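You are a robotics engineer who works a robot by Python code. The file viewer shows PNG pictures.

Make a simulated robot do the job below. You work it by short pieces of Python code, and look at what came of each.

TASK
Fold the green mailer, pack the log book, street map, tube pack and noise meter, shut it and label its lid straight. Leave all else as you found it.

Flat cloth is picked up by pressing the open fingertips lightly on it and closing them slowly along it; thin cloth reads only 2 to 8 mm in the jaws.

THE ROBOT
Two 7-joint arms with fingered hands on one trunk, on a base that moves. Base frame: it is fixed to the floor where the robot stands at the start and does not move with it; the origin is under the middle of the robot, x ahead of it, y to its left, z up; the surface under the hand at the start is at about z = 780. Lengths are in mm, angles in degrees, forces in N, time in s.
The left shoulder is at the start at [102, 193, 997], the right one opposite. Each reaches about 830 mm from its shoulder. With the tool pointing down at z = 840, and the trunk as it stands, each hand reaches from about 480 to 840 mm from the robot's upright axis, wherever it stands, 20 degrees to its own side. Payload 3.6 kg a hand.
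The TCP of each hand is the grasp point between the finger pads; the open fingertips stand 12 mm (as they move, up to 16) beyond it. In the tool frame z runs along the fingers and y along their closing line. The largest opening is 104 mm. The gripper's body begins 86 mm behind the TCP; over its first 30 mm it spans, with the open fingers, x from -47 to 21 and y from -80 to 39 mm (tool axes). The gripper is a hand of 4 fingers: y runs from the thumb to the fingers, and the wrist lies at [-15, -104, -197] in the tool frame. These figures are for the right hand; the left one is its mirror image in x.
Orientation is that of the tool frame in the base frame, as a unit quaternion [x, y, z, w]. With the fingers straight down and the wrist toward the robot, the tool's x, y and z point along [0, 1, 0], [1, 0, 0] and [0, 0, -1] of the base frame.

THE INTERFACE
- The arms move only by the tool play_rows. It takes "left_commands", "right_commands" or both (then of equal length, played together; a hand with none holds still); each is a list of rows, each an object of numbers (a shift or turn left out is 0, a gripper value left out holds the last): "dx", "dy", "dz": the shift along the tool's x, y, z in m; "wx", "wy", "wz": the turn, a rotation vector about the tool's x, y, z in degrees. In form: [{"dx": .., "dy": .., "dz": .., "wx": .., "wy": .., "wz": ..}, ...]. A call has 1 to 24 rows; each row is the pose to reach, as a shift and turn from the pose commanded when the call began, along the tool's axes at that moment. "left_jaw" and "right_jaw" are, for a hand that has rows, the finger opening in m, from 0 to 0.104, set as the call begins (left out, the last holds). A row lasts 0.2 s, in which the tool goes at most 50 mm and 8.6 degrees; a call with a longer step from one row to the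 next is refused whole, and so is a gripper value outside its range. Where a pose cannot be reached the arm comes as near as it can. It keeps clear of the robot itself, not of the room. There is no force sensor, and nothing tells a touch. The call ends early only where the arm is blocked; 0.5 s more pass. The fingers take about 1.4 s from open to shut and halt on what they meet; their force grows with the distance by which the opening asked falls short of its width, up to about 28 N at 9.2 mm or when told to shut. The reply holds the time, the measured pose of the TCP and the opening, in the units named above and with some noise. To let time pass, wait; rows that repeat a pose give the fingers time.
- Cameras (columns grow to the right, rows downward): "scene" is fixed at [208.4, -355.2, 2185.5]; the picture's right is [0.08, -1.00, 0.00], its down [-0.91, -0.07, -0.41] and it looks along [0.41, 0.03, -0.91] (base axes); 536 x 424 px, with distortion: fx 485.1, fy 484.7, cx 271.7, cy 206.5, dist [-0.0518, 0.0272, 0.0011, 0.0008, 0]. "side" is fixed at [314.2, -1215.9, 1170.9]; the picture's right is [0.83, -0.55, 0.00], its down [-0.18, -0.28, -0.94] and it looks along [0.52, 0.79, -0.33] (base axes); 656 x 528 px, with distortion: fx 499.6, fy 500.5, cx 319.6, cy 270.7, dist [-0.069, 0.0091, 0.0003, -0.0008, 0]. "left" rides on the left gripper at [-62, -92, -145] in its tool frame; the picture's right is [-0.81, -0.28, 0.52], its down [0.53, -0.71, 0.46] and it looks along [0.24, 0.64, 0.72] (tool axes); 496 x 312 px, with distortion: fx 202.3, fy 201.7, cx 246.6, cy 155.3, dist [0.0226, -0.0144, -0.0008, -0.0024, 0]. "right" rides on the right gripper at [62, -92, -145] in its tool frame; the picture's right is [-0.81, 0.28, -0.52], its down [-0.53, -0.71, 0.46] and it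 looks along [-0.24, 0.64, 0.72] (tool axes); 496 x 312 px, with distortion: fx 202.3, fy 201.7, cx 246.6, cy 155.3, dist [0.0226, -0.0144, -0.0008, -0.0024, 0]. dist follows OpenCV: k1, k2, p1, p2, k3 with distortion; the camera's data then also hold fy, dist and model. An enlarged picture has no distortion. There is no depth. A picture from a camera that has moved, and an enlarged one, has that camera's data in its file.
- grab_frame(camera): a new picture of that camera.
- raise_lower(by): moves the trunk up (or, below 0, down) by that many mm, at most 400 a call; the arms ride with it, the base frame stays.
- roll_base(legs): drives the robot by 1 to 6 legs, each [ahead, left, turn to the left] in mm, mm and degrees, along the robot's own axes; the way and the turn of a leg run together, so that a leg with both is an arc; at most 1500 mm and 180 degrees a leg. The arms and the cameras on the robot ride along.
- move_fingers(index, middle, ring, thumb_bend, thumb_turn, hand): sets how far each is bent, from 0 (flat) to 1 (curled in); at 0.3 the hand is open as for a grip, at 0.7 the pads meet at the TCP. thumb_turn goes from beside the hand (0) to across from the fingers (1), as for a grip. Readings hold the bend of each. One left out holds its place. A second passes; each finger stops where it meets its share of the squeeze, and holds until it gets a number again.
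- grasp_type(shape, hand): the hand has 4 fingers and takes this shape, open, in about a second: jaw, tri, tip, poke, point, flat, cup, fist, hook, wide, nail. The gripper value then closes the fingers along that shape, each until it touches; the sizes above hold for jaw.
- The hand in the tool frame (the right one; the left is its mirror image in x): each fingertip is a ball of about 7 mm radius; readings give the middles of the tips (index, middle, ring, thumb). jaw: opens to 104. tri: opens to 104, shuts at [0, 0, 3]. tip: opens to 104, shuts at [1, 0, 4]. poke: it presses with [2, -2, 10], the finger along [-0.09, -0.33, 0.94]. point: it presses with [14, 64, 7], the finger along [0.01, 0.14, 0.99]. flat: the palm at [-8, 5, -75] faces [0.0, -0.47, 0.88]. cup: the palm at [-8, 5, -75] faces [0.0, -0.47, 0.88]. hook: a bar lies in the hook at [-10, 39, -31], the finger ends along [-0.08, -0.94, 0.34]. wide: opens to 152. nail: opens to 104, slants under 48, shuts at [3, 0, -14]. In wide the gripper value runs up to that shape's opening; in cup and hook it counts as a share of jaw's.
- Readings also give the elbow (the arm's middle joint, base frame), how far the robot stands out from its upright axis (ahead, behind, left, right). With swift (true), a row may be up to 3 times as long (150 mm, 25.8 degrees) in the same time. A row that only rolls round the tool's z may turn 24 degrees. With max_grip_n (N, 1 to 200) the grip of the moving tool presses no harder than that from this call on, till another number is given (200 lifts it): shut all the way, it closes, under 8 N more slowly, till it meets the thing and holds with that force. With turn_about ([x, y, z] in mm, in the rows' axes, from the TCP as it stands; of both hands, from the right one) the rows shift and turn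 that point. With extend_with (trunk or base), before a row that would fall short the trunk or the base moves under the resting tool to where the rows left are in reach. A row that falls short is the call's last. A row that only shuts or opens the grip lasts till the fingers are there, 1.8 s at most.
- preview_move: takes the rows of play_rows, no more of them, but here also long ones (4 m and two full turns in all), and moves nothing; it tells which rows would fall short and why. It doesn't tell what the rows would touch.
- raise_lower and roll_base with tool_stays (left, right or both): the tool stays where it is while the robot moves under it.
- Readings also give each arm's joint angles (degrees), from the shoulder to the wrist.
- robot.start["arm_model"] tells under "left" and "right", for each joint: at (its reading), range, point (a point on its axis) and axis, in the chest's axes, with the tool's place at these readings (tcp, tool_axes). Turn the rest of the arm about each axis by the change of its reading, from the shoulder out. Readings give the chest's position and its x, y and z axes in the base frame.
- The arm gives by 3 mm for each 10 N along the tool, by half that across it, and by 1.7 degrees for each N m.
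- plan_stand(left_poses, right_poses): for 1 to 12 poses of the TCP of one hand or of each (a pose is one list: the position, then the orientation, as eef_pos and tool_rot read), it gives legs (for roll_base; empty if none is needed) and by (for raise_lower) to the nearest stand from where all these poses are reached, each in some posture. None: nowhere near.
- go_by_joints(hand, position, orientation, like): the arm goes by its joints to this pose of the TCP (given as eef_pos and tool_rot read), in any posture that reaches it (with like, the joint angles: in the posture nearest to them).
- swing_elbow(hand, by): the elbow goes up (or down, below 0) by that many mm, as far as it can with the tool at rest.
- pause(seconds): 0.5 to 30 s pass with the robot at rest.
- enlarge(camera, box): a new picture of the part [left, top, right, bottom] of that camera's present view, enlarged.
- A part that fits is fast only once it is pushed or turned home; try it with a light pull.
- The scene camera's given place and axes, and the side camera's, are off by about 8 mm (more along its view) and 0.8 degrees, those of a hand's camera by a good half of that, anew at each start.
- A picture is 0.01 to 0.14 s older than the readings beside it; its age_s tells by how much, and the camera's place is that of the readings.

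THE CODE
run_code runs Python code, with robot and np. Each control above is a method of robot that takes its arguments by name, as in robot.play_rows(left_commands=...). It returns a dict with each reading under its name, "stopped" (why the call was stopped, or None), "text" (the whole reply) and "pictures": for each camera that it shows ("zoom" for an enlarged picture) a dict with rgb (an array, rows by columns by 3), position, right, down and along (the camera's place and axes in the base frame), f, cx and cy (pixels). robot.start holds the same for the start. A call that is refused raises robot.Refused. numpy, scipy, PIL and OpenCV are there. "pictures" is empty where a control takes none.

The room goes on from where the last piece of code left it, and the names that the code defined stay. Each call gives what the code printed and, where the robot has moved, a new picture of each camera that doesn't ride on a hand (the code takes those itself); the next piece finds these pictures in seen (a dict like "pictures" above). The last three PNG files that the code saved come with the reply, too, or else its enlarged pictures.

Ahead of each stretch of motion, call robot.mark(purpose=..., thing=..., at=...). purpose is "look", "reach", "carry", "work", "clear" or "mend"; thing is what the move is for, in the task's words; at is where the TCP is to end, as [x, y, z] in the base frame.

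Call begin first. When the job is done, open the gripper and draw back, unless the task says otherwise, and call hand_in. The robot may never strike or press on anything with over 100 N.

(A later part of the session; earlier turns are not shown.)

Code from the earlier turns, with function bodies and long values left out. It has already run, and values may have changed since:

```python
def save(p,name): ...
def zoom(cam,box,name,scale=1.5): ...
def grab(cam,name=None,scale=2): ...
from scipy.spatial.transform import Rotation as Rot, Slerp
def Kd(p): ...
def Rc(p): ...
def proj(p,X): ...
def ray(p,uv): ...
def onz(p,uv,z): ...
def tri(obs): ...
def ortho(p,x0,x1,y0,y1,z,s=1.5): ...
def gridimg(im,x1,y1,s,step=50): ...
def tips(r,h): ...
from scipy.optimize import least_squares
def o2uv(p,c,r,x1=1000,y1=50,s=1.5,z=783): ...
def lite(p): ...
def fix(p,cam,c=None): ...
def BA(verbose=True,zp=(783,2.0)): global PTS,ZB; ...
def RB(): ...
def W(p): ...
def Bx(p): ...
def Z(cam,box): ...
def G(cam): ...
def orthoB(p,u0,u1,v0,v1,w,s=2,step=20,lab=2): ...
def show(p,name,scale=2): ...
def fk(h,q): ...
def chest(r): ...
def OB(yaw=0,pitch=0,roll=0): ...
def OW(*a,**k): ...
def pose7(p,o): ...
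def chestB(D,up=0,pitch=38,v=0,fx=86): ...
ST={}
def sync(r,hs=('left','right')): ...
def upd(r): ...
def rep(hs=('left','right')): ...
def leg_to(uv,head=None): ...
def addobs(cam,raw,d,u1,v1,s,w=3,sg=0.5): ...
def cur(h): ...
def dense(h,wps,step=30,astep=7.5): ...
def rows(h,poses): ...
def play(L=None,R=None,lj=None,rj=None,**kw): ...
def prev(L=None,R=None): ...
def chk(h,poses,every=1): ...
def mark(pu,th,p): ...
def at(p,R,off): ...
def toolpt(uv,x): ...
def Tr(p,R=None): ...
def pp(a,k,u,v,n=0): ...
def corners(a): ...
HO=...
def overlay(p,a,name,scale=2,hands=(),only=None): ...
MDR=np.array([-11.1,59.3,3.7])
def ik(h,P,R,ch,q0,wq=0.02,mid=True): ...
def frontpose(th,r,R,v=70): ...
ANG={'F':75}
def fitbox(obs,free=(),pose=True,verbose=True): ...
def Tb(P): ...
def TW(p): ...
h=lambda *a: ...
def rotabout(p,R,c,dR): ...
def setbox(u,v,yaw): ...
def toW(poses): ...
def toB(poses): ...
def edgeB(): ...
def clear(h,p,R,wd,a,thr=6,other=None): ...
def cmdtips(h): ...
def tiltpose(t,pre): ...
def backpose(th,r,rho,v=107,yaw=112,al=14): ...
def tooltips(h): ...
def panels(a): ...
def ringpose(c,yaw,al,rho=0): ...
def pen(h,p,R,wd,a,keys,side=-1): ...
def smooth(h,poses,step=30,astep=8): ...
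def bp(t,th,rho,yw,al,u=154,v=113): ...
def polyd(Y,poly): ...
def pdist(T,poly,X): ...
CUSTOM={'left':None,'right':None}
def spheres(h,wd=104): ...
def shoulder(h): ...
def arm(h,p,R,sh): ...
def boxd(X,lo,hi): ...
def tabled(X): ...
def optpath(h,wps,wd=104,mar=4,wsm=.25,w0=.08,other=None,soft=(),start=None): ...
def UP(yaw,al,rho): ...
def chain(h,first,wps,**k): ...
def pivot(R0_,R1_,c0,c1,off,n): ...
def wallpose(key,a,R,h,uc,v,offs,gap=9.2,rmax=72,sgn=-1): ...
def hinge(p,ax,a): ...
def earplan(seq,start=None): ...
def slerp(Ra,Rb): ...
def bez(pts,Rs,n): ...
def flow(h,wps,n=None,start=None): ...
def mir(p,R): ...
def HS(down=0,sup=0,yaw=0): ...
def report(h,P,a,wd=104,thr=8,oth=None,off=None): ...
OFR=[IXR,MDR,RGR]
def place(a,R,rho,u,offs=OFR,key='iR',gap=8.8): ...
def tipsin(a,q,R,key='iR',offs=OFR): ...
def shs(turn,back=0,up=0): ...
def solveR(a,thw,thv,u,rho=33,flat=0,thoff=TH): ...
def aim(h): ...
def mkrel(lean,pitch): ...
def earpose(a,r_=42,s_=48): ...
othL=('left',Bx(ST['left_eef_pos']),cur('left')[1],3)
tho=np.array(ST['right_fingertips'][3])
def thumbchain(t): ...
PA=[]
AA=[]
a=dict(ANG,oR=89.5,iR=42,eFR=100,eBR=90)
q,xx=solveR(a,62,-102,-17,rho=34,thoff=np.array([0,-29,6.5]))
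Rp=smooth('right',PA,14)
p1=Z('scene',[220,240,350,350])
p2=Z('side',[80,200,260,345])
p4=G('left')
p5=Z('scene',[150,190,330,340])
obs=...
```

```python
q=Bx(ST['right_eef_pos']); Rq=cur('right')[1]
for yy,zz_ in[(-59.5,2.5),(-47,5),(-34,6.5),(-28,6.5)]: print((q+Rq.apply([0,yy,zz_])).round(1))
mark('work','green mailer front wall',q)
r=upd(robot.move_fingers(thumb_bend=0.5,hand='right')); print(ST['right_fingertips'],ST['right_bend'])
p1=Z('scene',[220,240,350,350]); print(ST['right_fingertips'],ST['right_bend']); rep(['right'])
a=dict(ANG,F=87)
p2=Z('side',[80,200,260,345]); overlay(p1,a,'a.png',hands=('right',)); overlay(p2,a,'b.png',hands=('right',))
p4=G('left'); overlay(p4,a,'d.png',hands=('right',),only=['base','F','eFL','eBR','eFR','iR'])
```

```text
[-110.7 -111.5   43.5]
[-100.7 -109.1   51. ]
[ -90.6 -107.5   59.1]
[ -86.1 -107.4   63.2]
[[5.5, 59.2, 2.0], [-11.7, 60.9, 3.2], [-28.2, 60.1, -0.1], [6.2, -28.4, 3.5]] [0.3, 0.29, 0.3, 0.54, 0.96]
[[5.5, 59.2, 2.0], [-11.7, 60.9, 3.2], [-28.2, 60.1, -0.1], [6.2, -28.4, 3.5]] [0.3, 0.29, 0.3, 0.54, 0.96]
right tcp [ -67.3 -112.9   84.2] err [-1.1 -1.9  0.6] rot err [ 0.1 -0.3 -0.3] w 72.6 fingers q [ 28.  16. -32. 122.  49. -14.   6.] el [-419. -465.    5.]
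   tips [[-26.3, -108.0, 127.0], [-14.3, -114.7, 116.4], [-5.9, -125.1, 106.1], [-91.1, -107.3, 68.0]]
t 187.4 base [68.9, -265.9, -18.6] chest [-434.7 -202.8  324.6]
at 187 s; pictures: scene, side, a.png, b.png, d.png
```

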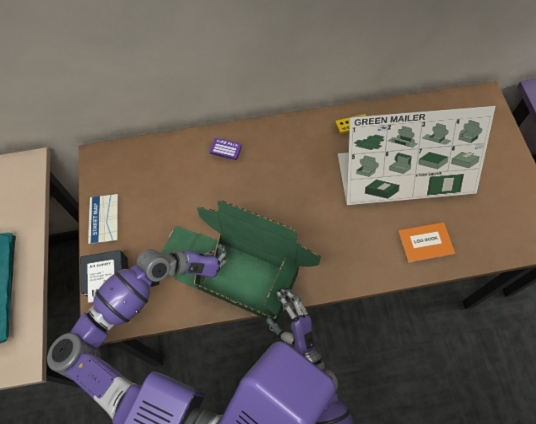

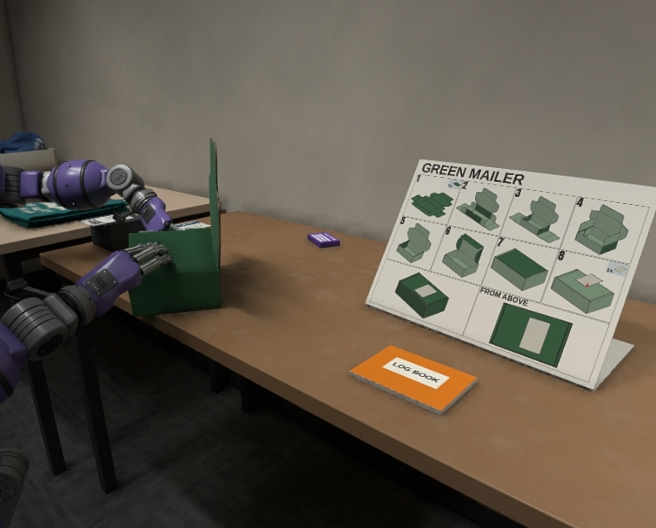

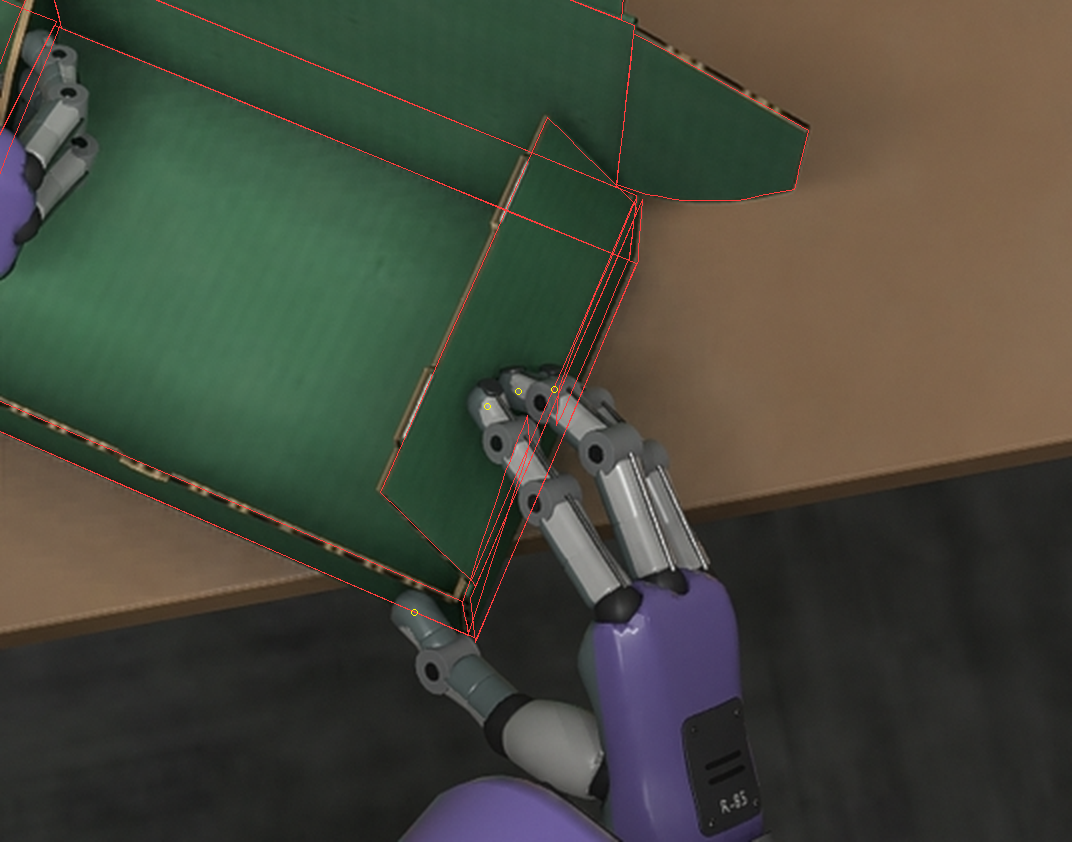

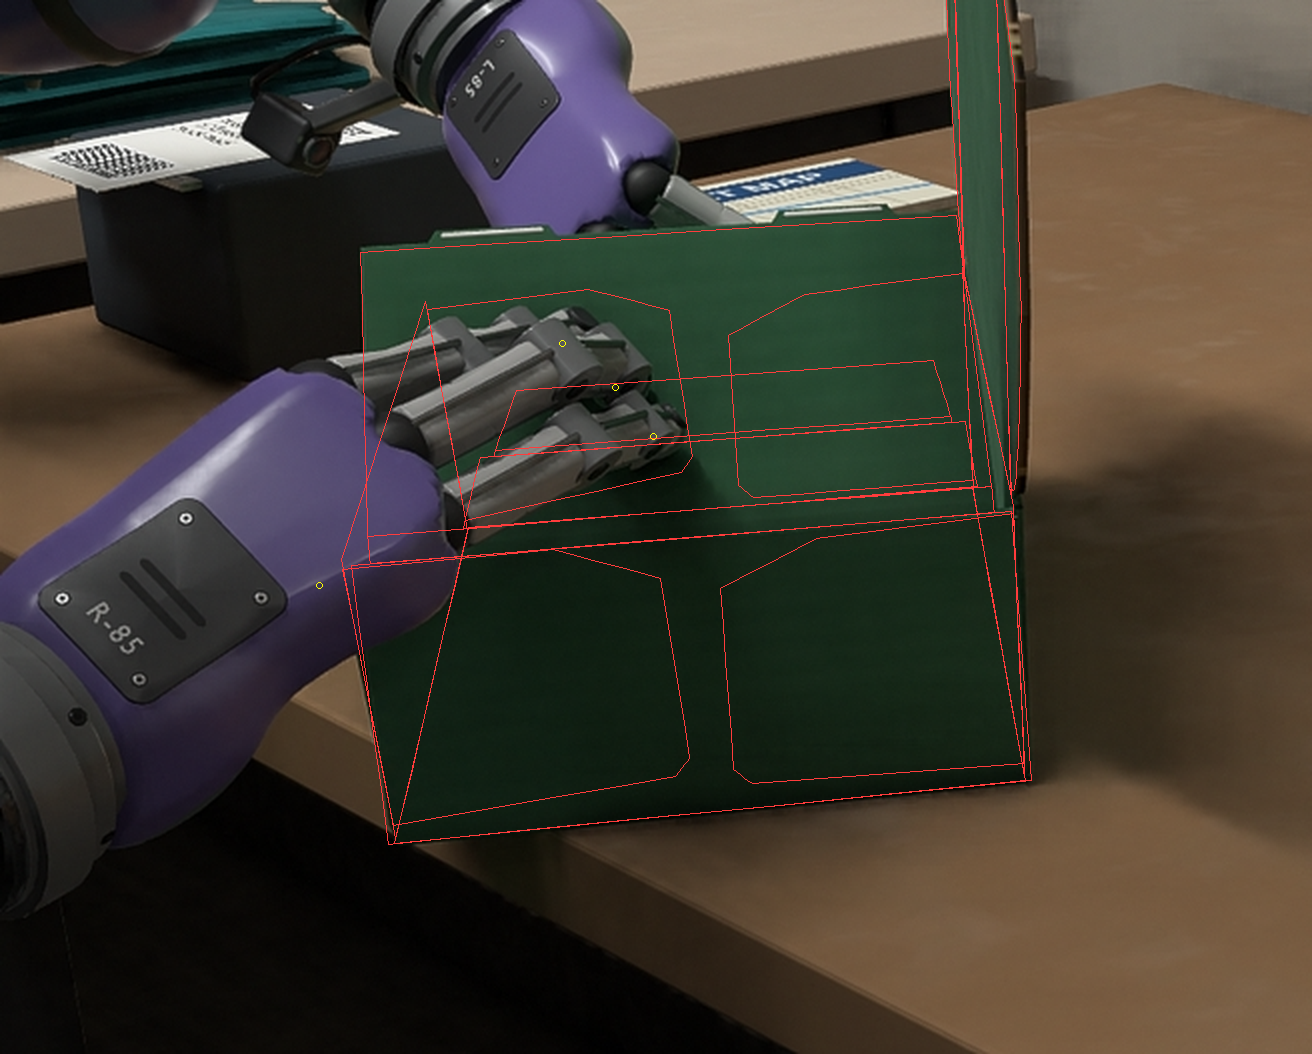

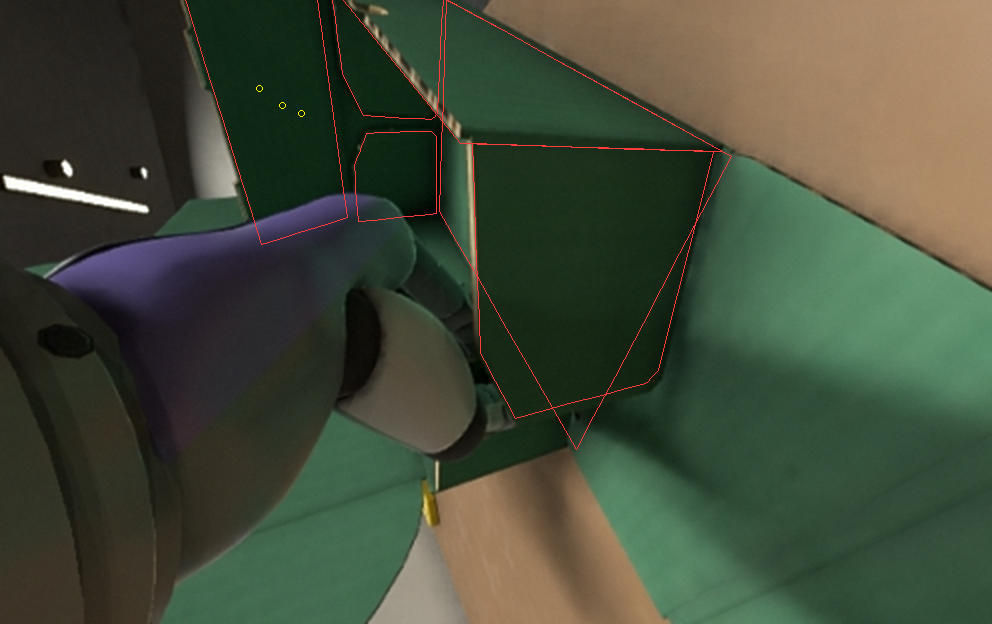

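```python
r=upd(robot.grab_frame(camera='right')); print(ST.get('right_fingertips'),ST.get('right_bend'),ST['t'] if 't' in ST else '')
ANG.update(F=87.5,eFR=92,iR=31,oR=90.3,rx=0,dz=0.8)
tho=np.array(ST['right_fingertips'][3],float); CUSTOM['right']={'th':[tuple(tho)+(7.3,),(tho[0]*.8,tho[1]-4,tho[2]-22,9),(tho[0]*.4,-35,-50,11),(0,-31,-87,15)]}
def solveU(a,thu,thv,u,rho,flat,x0,thoff):
    def f_(x):
        R=HS(*x); q,_=place(a,R,rho,u); Y=tipsin(a,q,R); t=q+R.apply(thoff)
        return [Y[2,2]-Y[0,2]-flat,t[0]-thu,(t[1]-thv)]
    s=least_squares(f_,x0,x_scale=5,diff_step=1e-3); R=HS(*s.x); return place(a,R,rho,u),s.x
print((cur('right')[0]+cur('right')[1].apply(tho)).round(1),(cur('right')[0]+cur('right')[1].apply(MDR)).round(1))
PB=[];AB=[]; x0=[30,-42,1]
for al,thv,u,rho,flat in[(48,-102,-13.5,33,-3),(65,-94,-13,34,-3),(85,-84,-12,35,-2),(105,-76,-11,37,3),(122,-70,-10,39,10)]:
    a=dict(ANG,iR=al,sR=al*.58); q,x0=solveU(a,-90,thv,u,rho,flat,x0,tho); print(al,x0.round(),(q[0]+q[1].apply(tho)).round(),tipsin(a,*q).round().tolist()); PB.append(q); AB.append(a)
report('right',PB,AB,oth=othL,thr=6); Rp=smooth('right',PB,10); print(len(Rp)); prev(R=Rp)
```

```text
[[5.5, 59.2, 2.0], [-11.7, 60.9, 3.2], [-28.2, 60.1, -0.1], [6.2, -28.4, 3.5]] [0.3, 0.29, 0.3, 0.54, 0.96] 187.4
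[ -90.1 -105.6   67.5] [ -14.4 -111.8  114.7]
48 [ 43. -40.   7.] [ -90. -102.   66.] [[-24.0, 47.0, -9.0], [-14.0, 33.0, -9.0], [-5.0, 18.0, -12.0]]
65 [ 62. -36.  11.] [-90. -94.  60.] [[-22.0, 50.0, -9.0], [-13.0, 34.0, -9.0], [-7.0, 18.0, -12.0]]
85 [ 82. -31.  11.] [-90. -84.  50.] [[-17.0, 52.0, -9.0], [-12.0, 35.0, -9.0], [-9.0, 18.0, -11.0]]
105 [ 95. -27.   8.] [-90. -76.  38.] [[-14.0, 54.0, -12.0], [-11.0, 37.0, -9.0], [-11.0, 20.0, -9.0]]
122 [101. -24.   5.] [-90. -70.  31.] [[-11.0, 55.0, -19.0], [-10.0, 39.0, -12.0], [-11.0, 22.0, -9.0]]
0 [ -66. -106.   82.] [ -14. -104.  112.] D 316 q6 23 ballT 252 F/th0:-1 iR/md0:0
1 [-66. -97.  77.] [-13. -95. 105.] D 299 q6 49 ballT 240 F/th0:-0 iR/ix0:-0
2 [-66. -86.  67.] [-12. -87.  94.] D 320 q6 76 ballT 212 F/th0:0 iR/md0:0
3 [-66. -78.  55.] [-11. -82.  80.] D 364 q6 89 ballT 186 F/th0:1 iR/rg0:-0
4 [-66. -73.  46.] [-10. -80.  69.] D 395 q6 95 ballT 169 F/th0:1 iR/rg0:-0
12
every row is in reach
right fingertips at the last pose, as now bent (base frame): [[577.0, -291.0, 847.0], [573.0, -308.0, 850.0], [566.0, -323.0, 855.0], [499.0, -273.0, 811.0]]
at 187 s; pictures: scene, side
```

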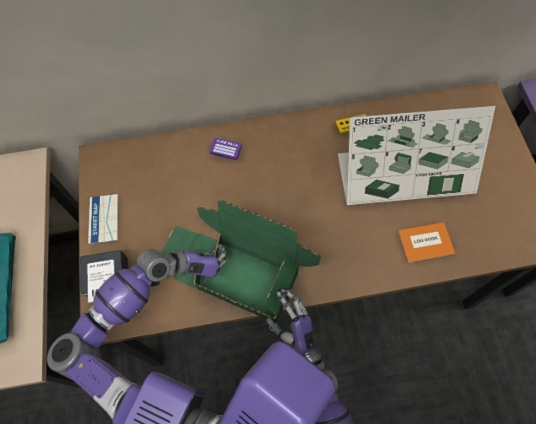

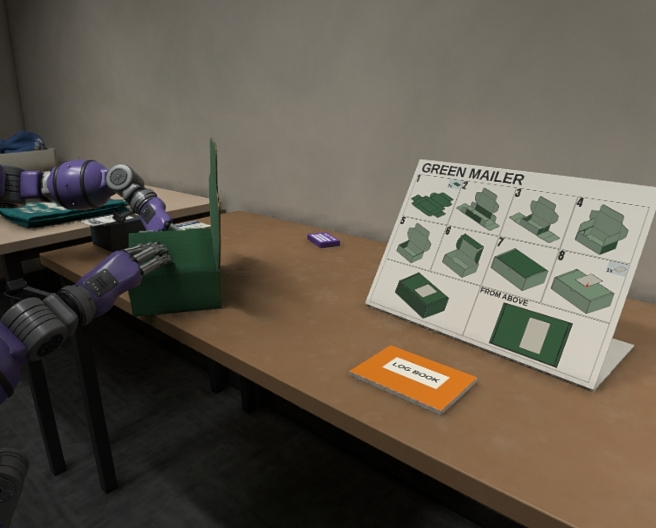

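```python
mark('work','green mailer right inner wall',PB[-1][0])
r=play(R=smooth('right',PB[:2],10)); rep(); print(ST['right_fingertips'],ST['right_bend'])
a=AB[1]
p1=Z('scene',[220,240,350,350]); p2=Z('side',[80,200,260,345]); overlay(p1,a,'a.png',hands=('right',)); overlay(p2,a,'b.png',hands=('right',))
p4=G('left'); overlay(p4,a,'d.png',hands=('right',),only=['base','F','eFL','eBR','eFR','iR'])
```

```text
left tcp [ 30.1 113.5  46. ] err [0.9 0.8 0.1] rot err [-0.4  0.   0. ] w 0.3 jaw q [  35.   67.   -6.  108.   99.  -46. -106.] el [-384.  280.  188.]
   tips [[29.4, 109.0, 38.4], [39.3, 109.1, 51.2], [46.8, 111.6, 66.8], [32.7, 121.1, 44.3]]
right tcp [-67.2 -97.7  77.8] err [-0.9 -0.9  1.1] rot err [ 0.2 -0.4 -0.3] w 79.4 fingers q [ 24.  -2. -36. 132.  -4. -48.  20.] el [-442. -368.    1.]
   tips [[-22.3, -82.2, 113.0], [-14.2, -95.9, 106.6], [-7.6, -112.0, 103.2], [-96.3, -97.6, 56.1]]
t 188.8 base [68.9, -265.9, -18.6] chest [-434.7 -202.7  324.3]
[[6.2, 58.7, 3.5], [-10.9, 59.3, 3.7], [-28.2, 60.1, -0.1], [4.5, -35.9, 2.7]] [0.3, 0.3, 0.3, 0.55, 0.97]
at 189 s; pictures: scene, side, a.png, b.png, d.png
```

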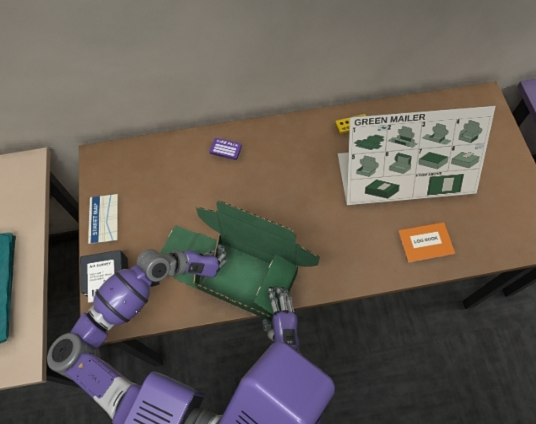

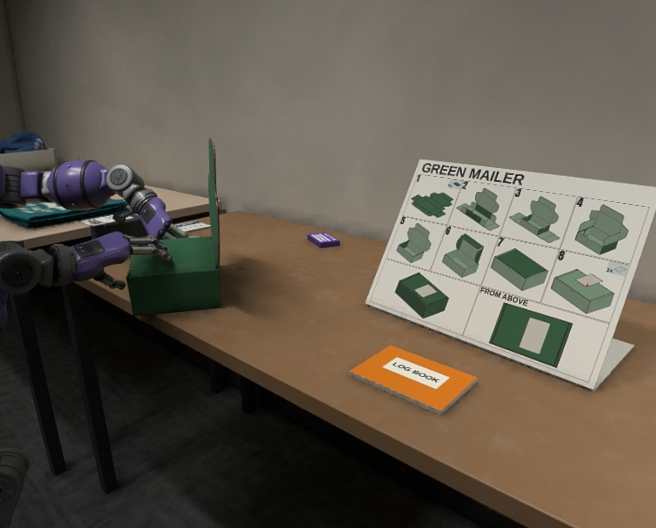

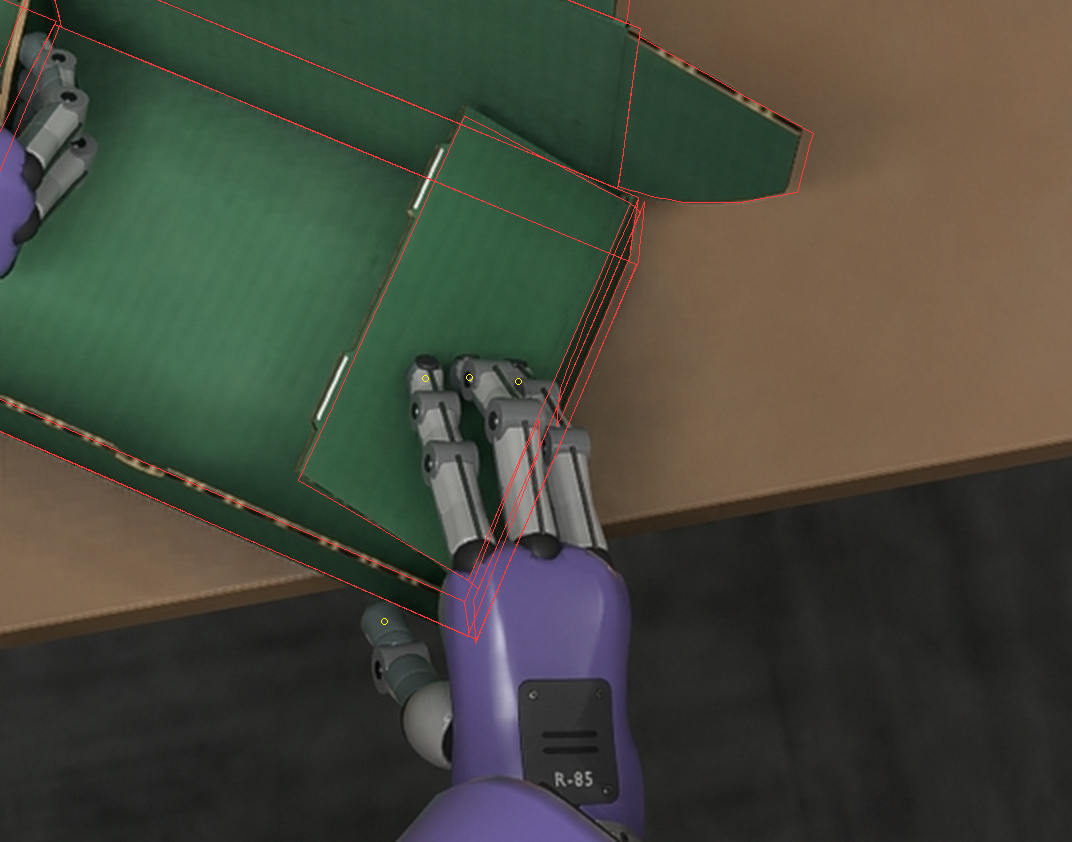

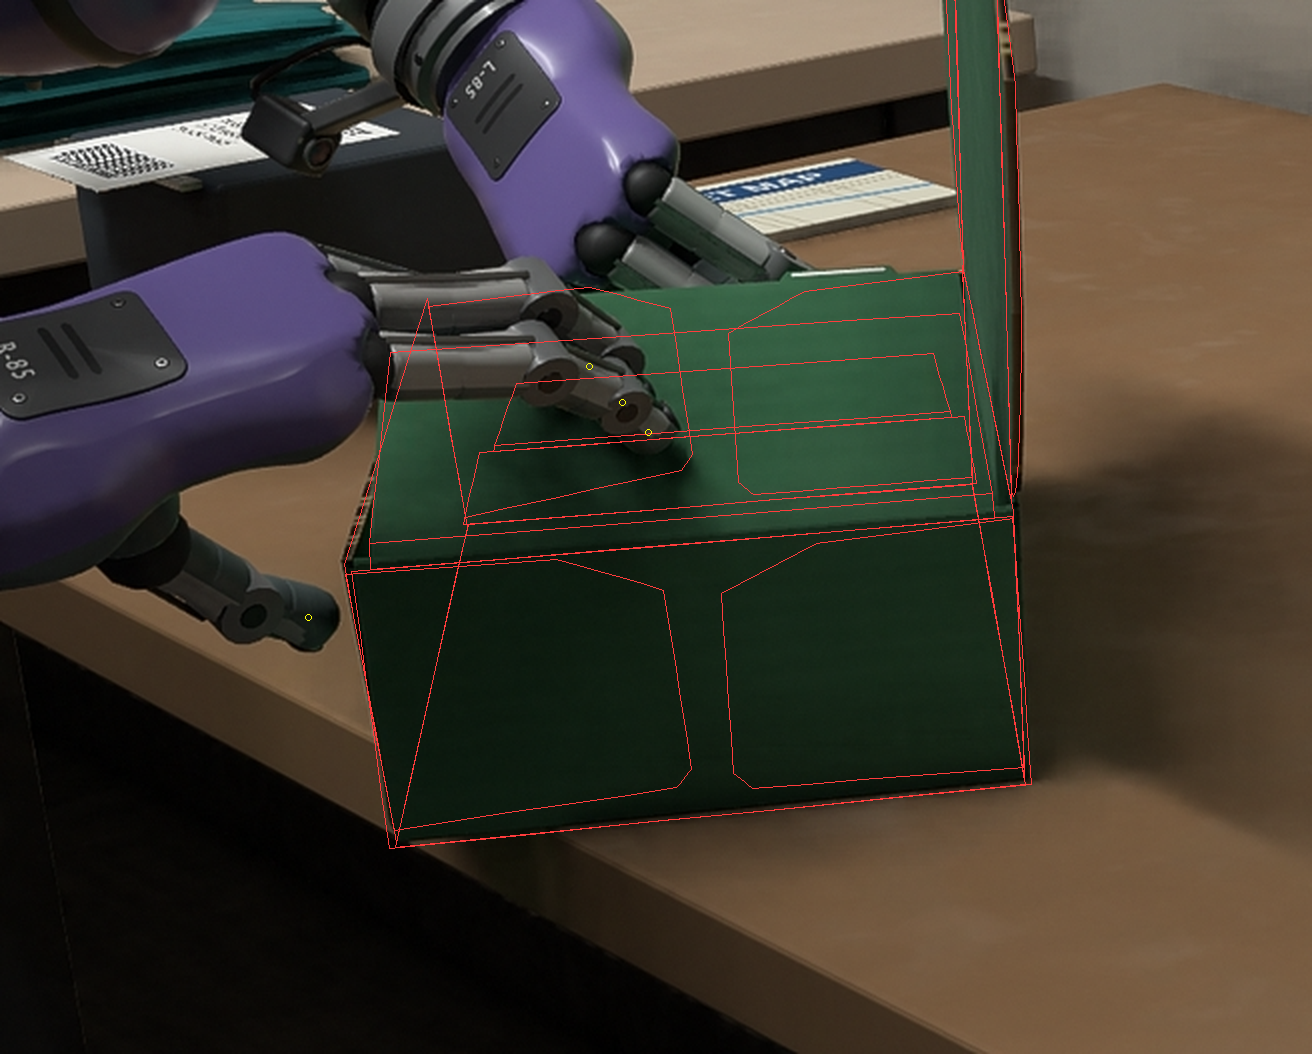

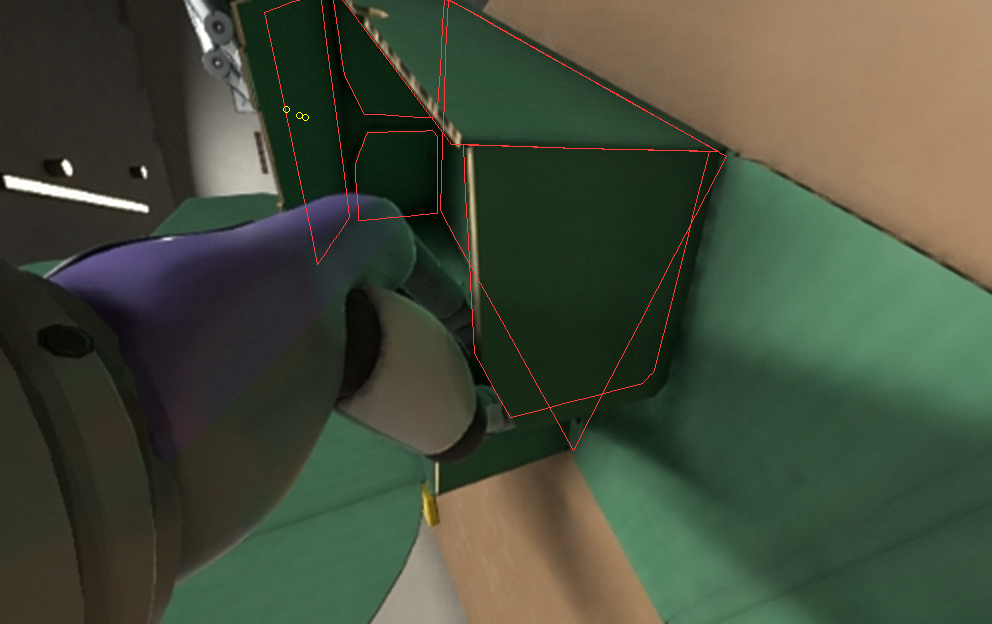

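```python
A1,e1=tri([(p1,h(466,106)),(p2,h(962,270))]); print('far corner',Bx(A1).round(1),e1)
A2,e2=tri([(p1,h(443,147)),(p2,h(888,267))]); print('tab',Bx(A2).round(1),e2)
A3,e3=tri([(p1,h(801,130)),(p2,h(1019,93))]); print('dR',Bx(A3).round(1),e3, pp(ANG,'dR',279,-180))
pz=Z('side',[200,255,240,285]); overlay(pz,a,'b.png',only=['oR','sR','iR','B'])
pz2=Z('scene',[280,250,320,285]); overlay(pz2,a,'a.png',only=['oR','sR','iR','B'])
pz3=G('right'); overlay(pz3,a,'c.png',hands=('right',),only=['oR','sR','iR','F'])
```

```text
far corner [ 74.1 -56.8 125. ] [0.7, 0.7]
tab [ 55.2 -55.7 127.1] [0.1, 0.1]
dR [  86.8 -175.6  199.4] [0.1, 0.1] [  86.  -180.   202.4]
at 189 s; pictures: b.png, a.png, c.png
```

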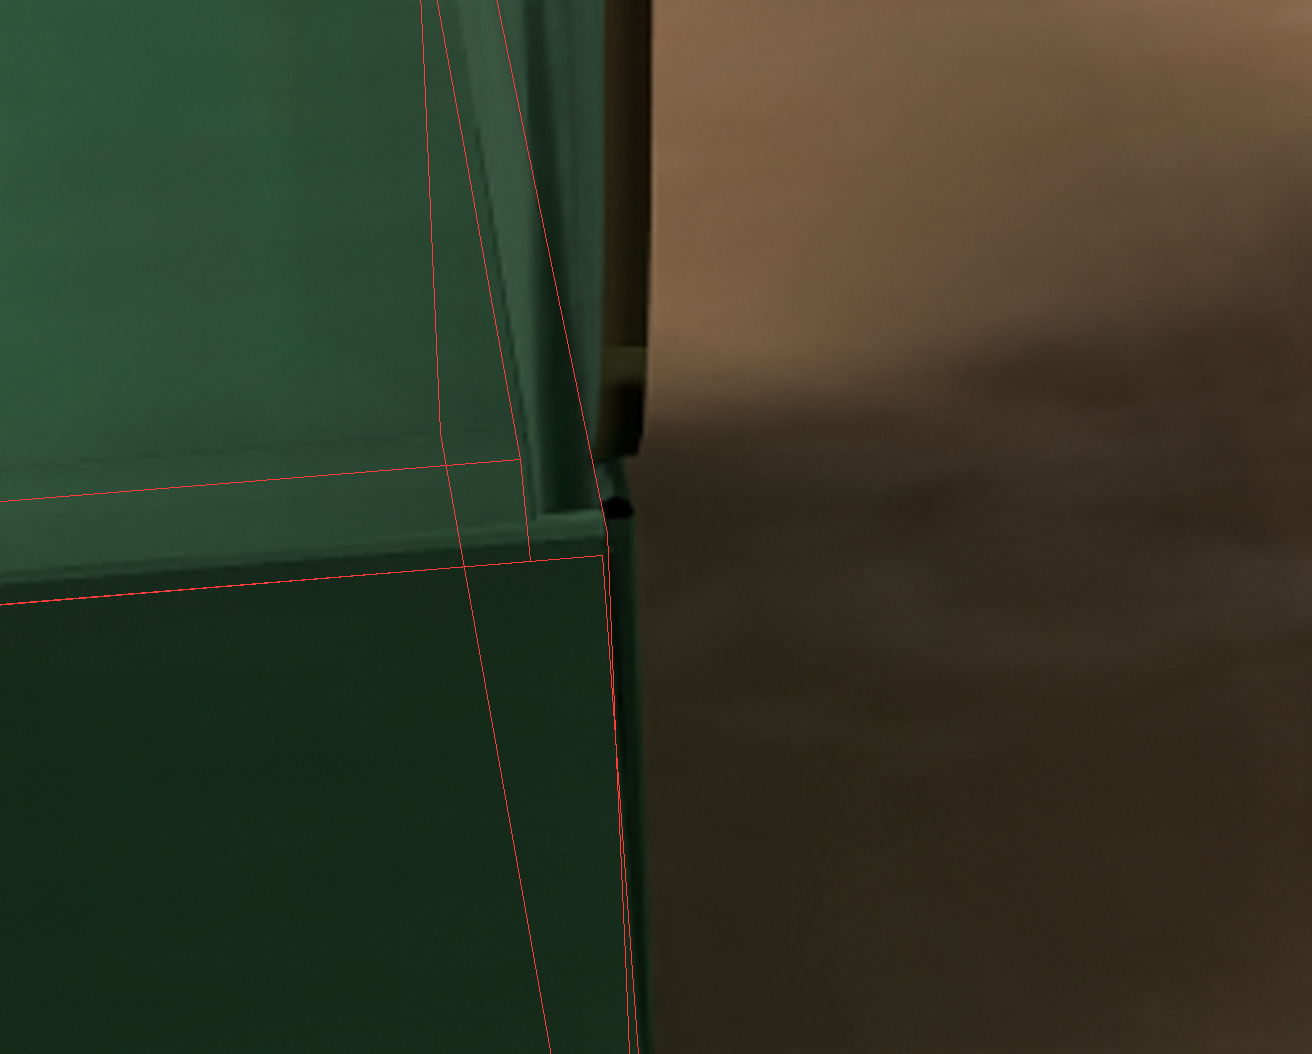

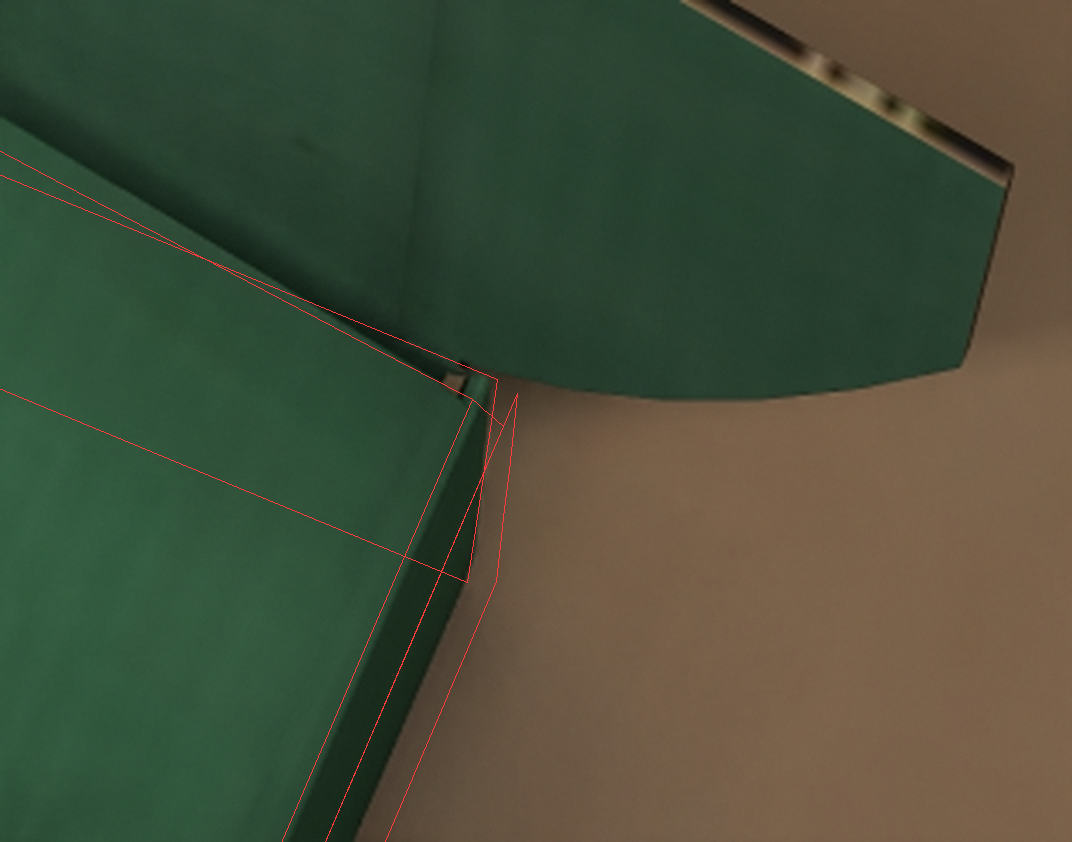

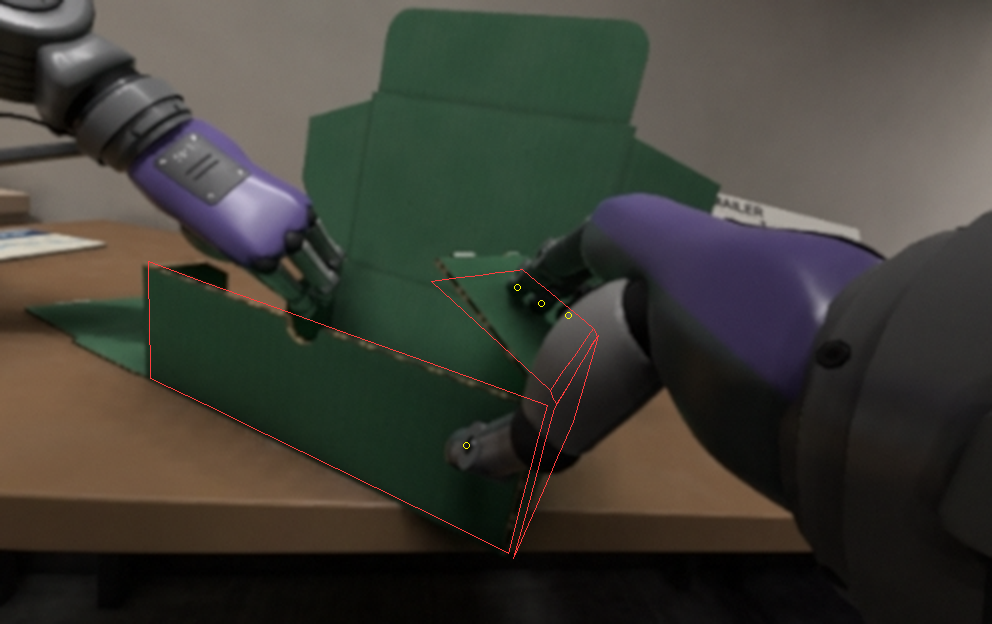

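```python
ANG.update(iR=54,sR=50,dz=0.8,rx=0)
obs=[(p1,h(466,106),'iR',73.3,-280.6,-1.5),(p1,h(296,472),'iR',-73.3,-280.6,-1.5),(p1,h(801,130),'dR',279,-180,0),(p1,h(628,28),'lid',309,-115,0),(p1,h(138,465),'F',-153,0,0),(pz2,h(489,374),'oR',80.5,-201.5,-1.5),(pz2,h(476,556),'oR',80.5,-126.5,-1.5),
(p2,h(962,270),'iR',73.3,-280.6,-1.5),(pz,h(603,528),'oR',80.5,-201.5,-1.5),(p2,h(1028,778),'oR',80.5,-126.5,-1),(p2,h(398,843),'oR',-80.5,-126.5,-1),(pz3,h(144,264),'F',-155,123.3,0),(pz3,h(438,261),'iR',-73.3,-280.6,0),(pz3,h(28,311),'iL',-73.3,280.6,0)]
_a0=dict(ANG)
fitbox(obs,['F','B','oR','iR','dz']); rep()
print(tipsin(ANG,Bx(ST['right_eef_pos']),cur('right')[1]).round(1), tipsin(ANG,*cur('right')).round(1))
```

```text
box in table frame [ 9.2 33.1  0. ] yaw -34.08 {'F': 85.9, 'tilt': 0.0, 'B': 88.8, 'lid': -0.8, 'oL': 0.0, 'eBL': 94.7, 'rx': 0.0, 'ry': 0.0, 'dz': -0.9, 'eBR': 90.0, 'oR': 92.1, 'eFR': 92.0, 'eFL': 71.5, 'iR': 51.2, 'sR': 50.0} res mm [ 0.8 -0.8  1.1 -1.  -0.   0.7  0.3 -0.5  0.3 -0.9 -0.9  0.1  0.4  1.8  0.   1.   0.7  1.7  1.8  1.9 -0.7  1.2 -0.7 -1.1 -1.2 -0.6 -0.8 -2.6]
left tcp [ 27.6 109.   46. ] err [0.9 0.9 0.1] rot err [-0.4  0.   0. ] w 0.3 jaw q [  35.   67.   -6.  108.   99.  -46. -106.] el [-388.  272.  188.]
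   tips [[26.9, 104.6, 38.4], [36.9, 104.7, 51.2], [44.3, 107.3, 66.8], [30.2, 116.7, 44.3]]
right tcp [ -68.3 -102.8   77.8] err [-0.9 -0.9  1.1] rot err [ 0.3 -0.4 -0.3] w 79.4 fingers q [ 24.  -2. -36. 132.  -4. -48.  20.] el [-441. -375.    1.]
   tips [[-23.5, -87.1, 113.0], [-15.3, -100.7, 106.6], [-8.6, -116.7, 103.2], [-97.4, -102.9, 56.1]]
t 188.8 base [68.9, -265.9, -18.6] chest [-435.1 -210.2  324.3]
[[-23.7  45.3  -7.1]
 [-15.   30.1 -10.3]
 [ -8.8  15.5 -16.4]] [[-22.8  45.4  -5.6]
 [-14.1  30.2  -8.9]
 [ -7.9  15.6 -15. ]]
at 189 s; pictures: none, as the robot has not moved
```

```python
ANG.update(oR=90.5,dz=0,eBL=104); tho=np.array(ST['right_fingertips'][3],float); CUSTOM['right']={'th':[tuple(tho)+(7.3,),(tho[0]*.8,tho[1]-3,tho[2]-22,9),(tho[0]*.4,-38,-50,11),(0,-31,-87,15)]}
_place=place
def place(a,R,rho,u,offs=OFR,key='iR',gap=7.5): return _place(a,R,rho,u,offs,key,gap)
PB=[];AB=[]; x0=[62,-36,11]
for al,thv,u,rho,flat in[(68,-95,-11,31,-6),(85,-86,-9,33,-4),(103,-78,-7,35,1),(120,-72,-6,37,8)]:
    a=dict(ANG,iR=al,sR=min(al-5,88)); q,x0=solveU(a,-90.5,thv,u,rho,flat,x0,tho); print(al,x0.round(),(q[0]+q[1].apply(tho)).round(),tipsin(a,*q).round().tolist()); PB.append(q); AB.append(a)
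report('right',PB,AB,oth=othL,thr=6); Rp=smooth('right',PB,9); print(len(Rp)); prev(R=Rp)
r=play(R=Rp); rep(); print(ST['right_fingertips'],ST['right_bend'])
a=AB[-1]
p1=Z('scene',[220,240,350,350]); p2=Z('side',[80,200,260,345]); overlay(p1,a,'a.png',hands=('right',)); overlay(p2,a,'b.png',hands=('right',))
p4=G('left'); overlay(p4,a,'d.png',hands=('right',),only=['base','F','eFL','eBR','eFR','iR'])
```

```text
68 [ 70. -39.  11.] [-90. -95.  45.] [[-19.0, 47.0, -7.0], [-11.0, 31.0, -9.0], [-6.0, 15.0, -14.0]]
85 [ 86. -34.  10.] [-90. -86.  37.] [[-14.0, 50.0, -8.0], [-9.0, 33.0, -8.0], [-7.0, 16.0, -11.0]]
103 [ 97. -30.   7.] [-90. -78.  28.] [[-9.0, 53.0, -9.0], [-7.0, 35.0, -8.0], [-8.0, 18.0, -8.0]]
120 [103. -27.   4.] [-90. -72.  21.] [[-6.0, 54.0, -16.0], [-6.0, 37.0, -10.0], [-8.0, 20.0, -8.0]]
0 [-63. -95.  68.] [-11. -94. 100.] D 312 q6 56 ballT 229 F/th0:-0 iR/ix0:-1
1 [-62. -85.  59.] [ -9. -87.  89.] D 340 q6 75 ballT 203 F/th0:0 iR/ix0:-1
2 [-61. -78.  49.] [ -7. -83.  76.] D 382 q6 88 ballT 177 F/th0:1 iR/md0:-1
3 [-60. -74.  41.] [ -6. -82.  67.] D 414 q6 94 ballT 158 F/th0:1 iR/rg0:-2
9
every row is in reach
right fingertips at the last pose, as now bent (base frame): [[583.0, -291.0, 843.0], [577.0, -307.0, 846.0], [571.0, -321.0, 853.0], [501.0, -270.0, 800.0]]
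left tcp [ 27.4 108.3  44.7] err [ 0.8  0.2 -1.2] rot err [-0.4  0.   0. ] w 0.3 jaw q [  35.   67.   -6.  108.   98.  -46. -106.] el [-386.  267.  189.]
   tips [[26.8, 103.9, 37.1], [36.7, 104.0, 49.9], [44.2, 106.6, 65.5], [30.0, 116.0, 43.0]]
right tcp [-62.3 -74.1  42.9] err [-2.3 -0.3  2.2] rot err [-0.4 -0.5 -0. ] w 78.3 fingers q [ 46. -16. -64. 104. -57. -93.  41.] el [-340. -290.   34.]
   tips [[-9.1, -65.6, 65.5], [-7.5, -83.0, 70.9], [-10.4, -98.1, 76.6], [-92.6, -72.4, 23.1]]
t 191.3 base [68.9, -265.9, -18.6] chest [-435.5 -209.4  323.4]
[[5.9, 58.0, 3.4], [-12.1, 60.9, 3.0], [-28.2, 60.1, -0.1], [4.5, -35.9, 2.7]] [0.31, 0.29, 0.29, 0.5, 0.97]
at 191 s; pictures: scene, side, a.png, b.png, d.png
```

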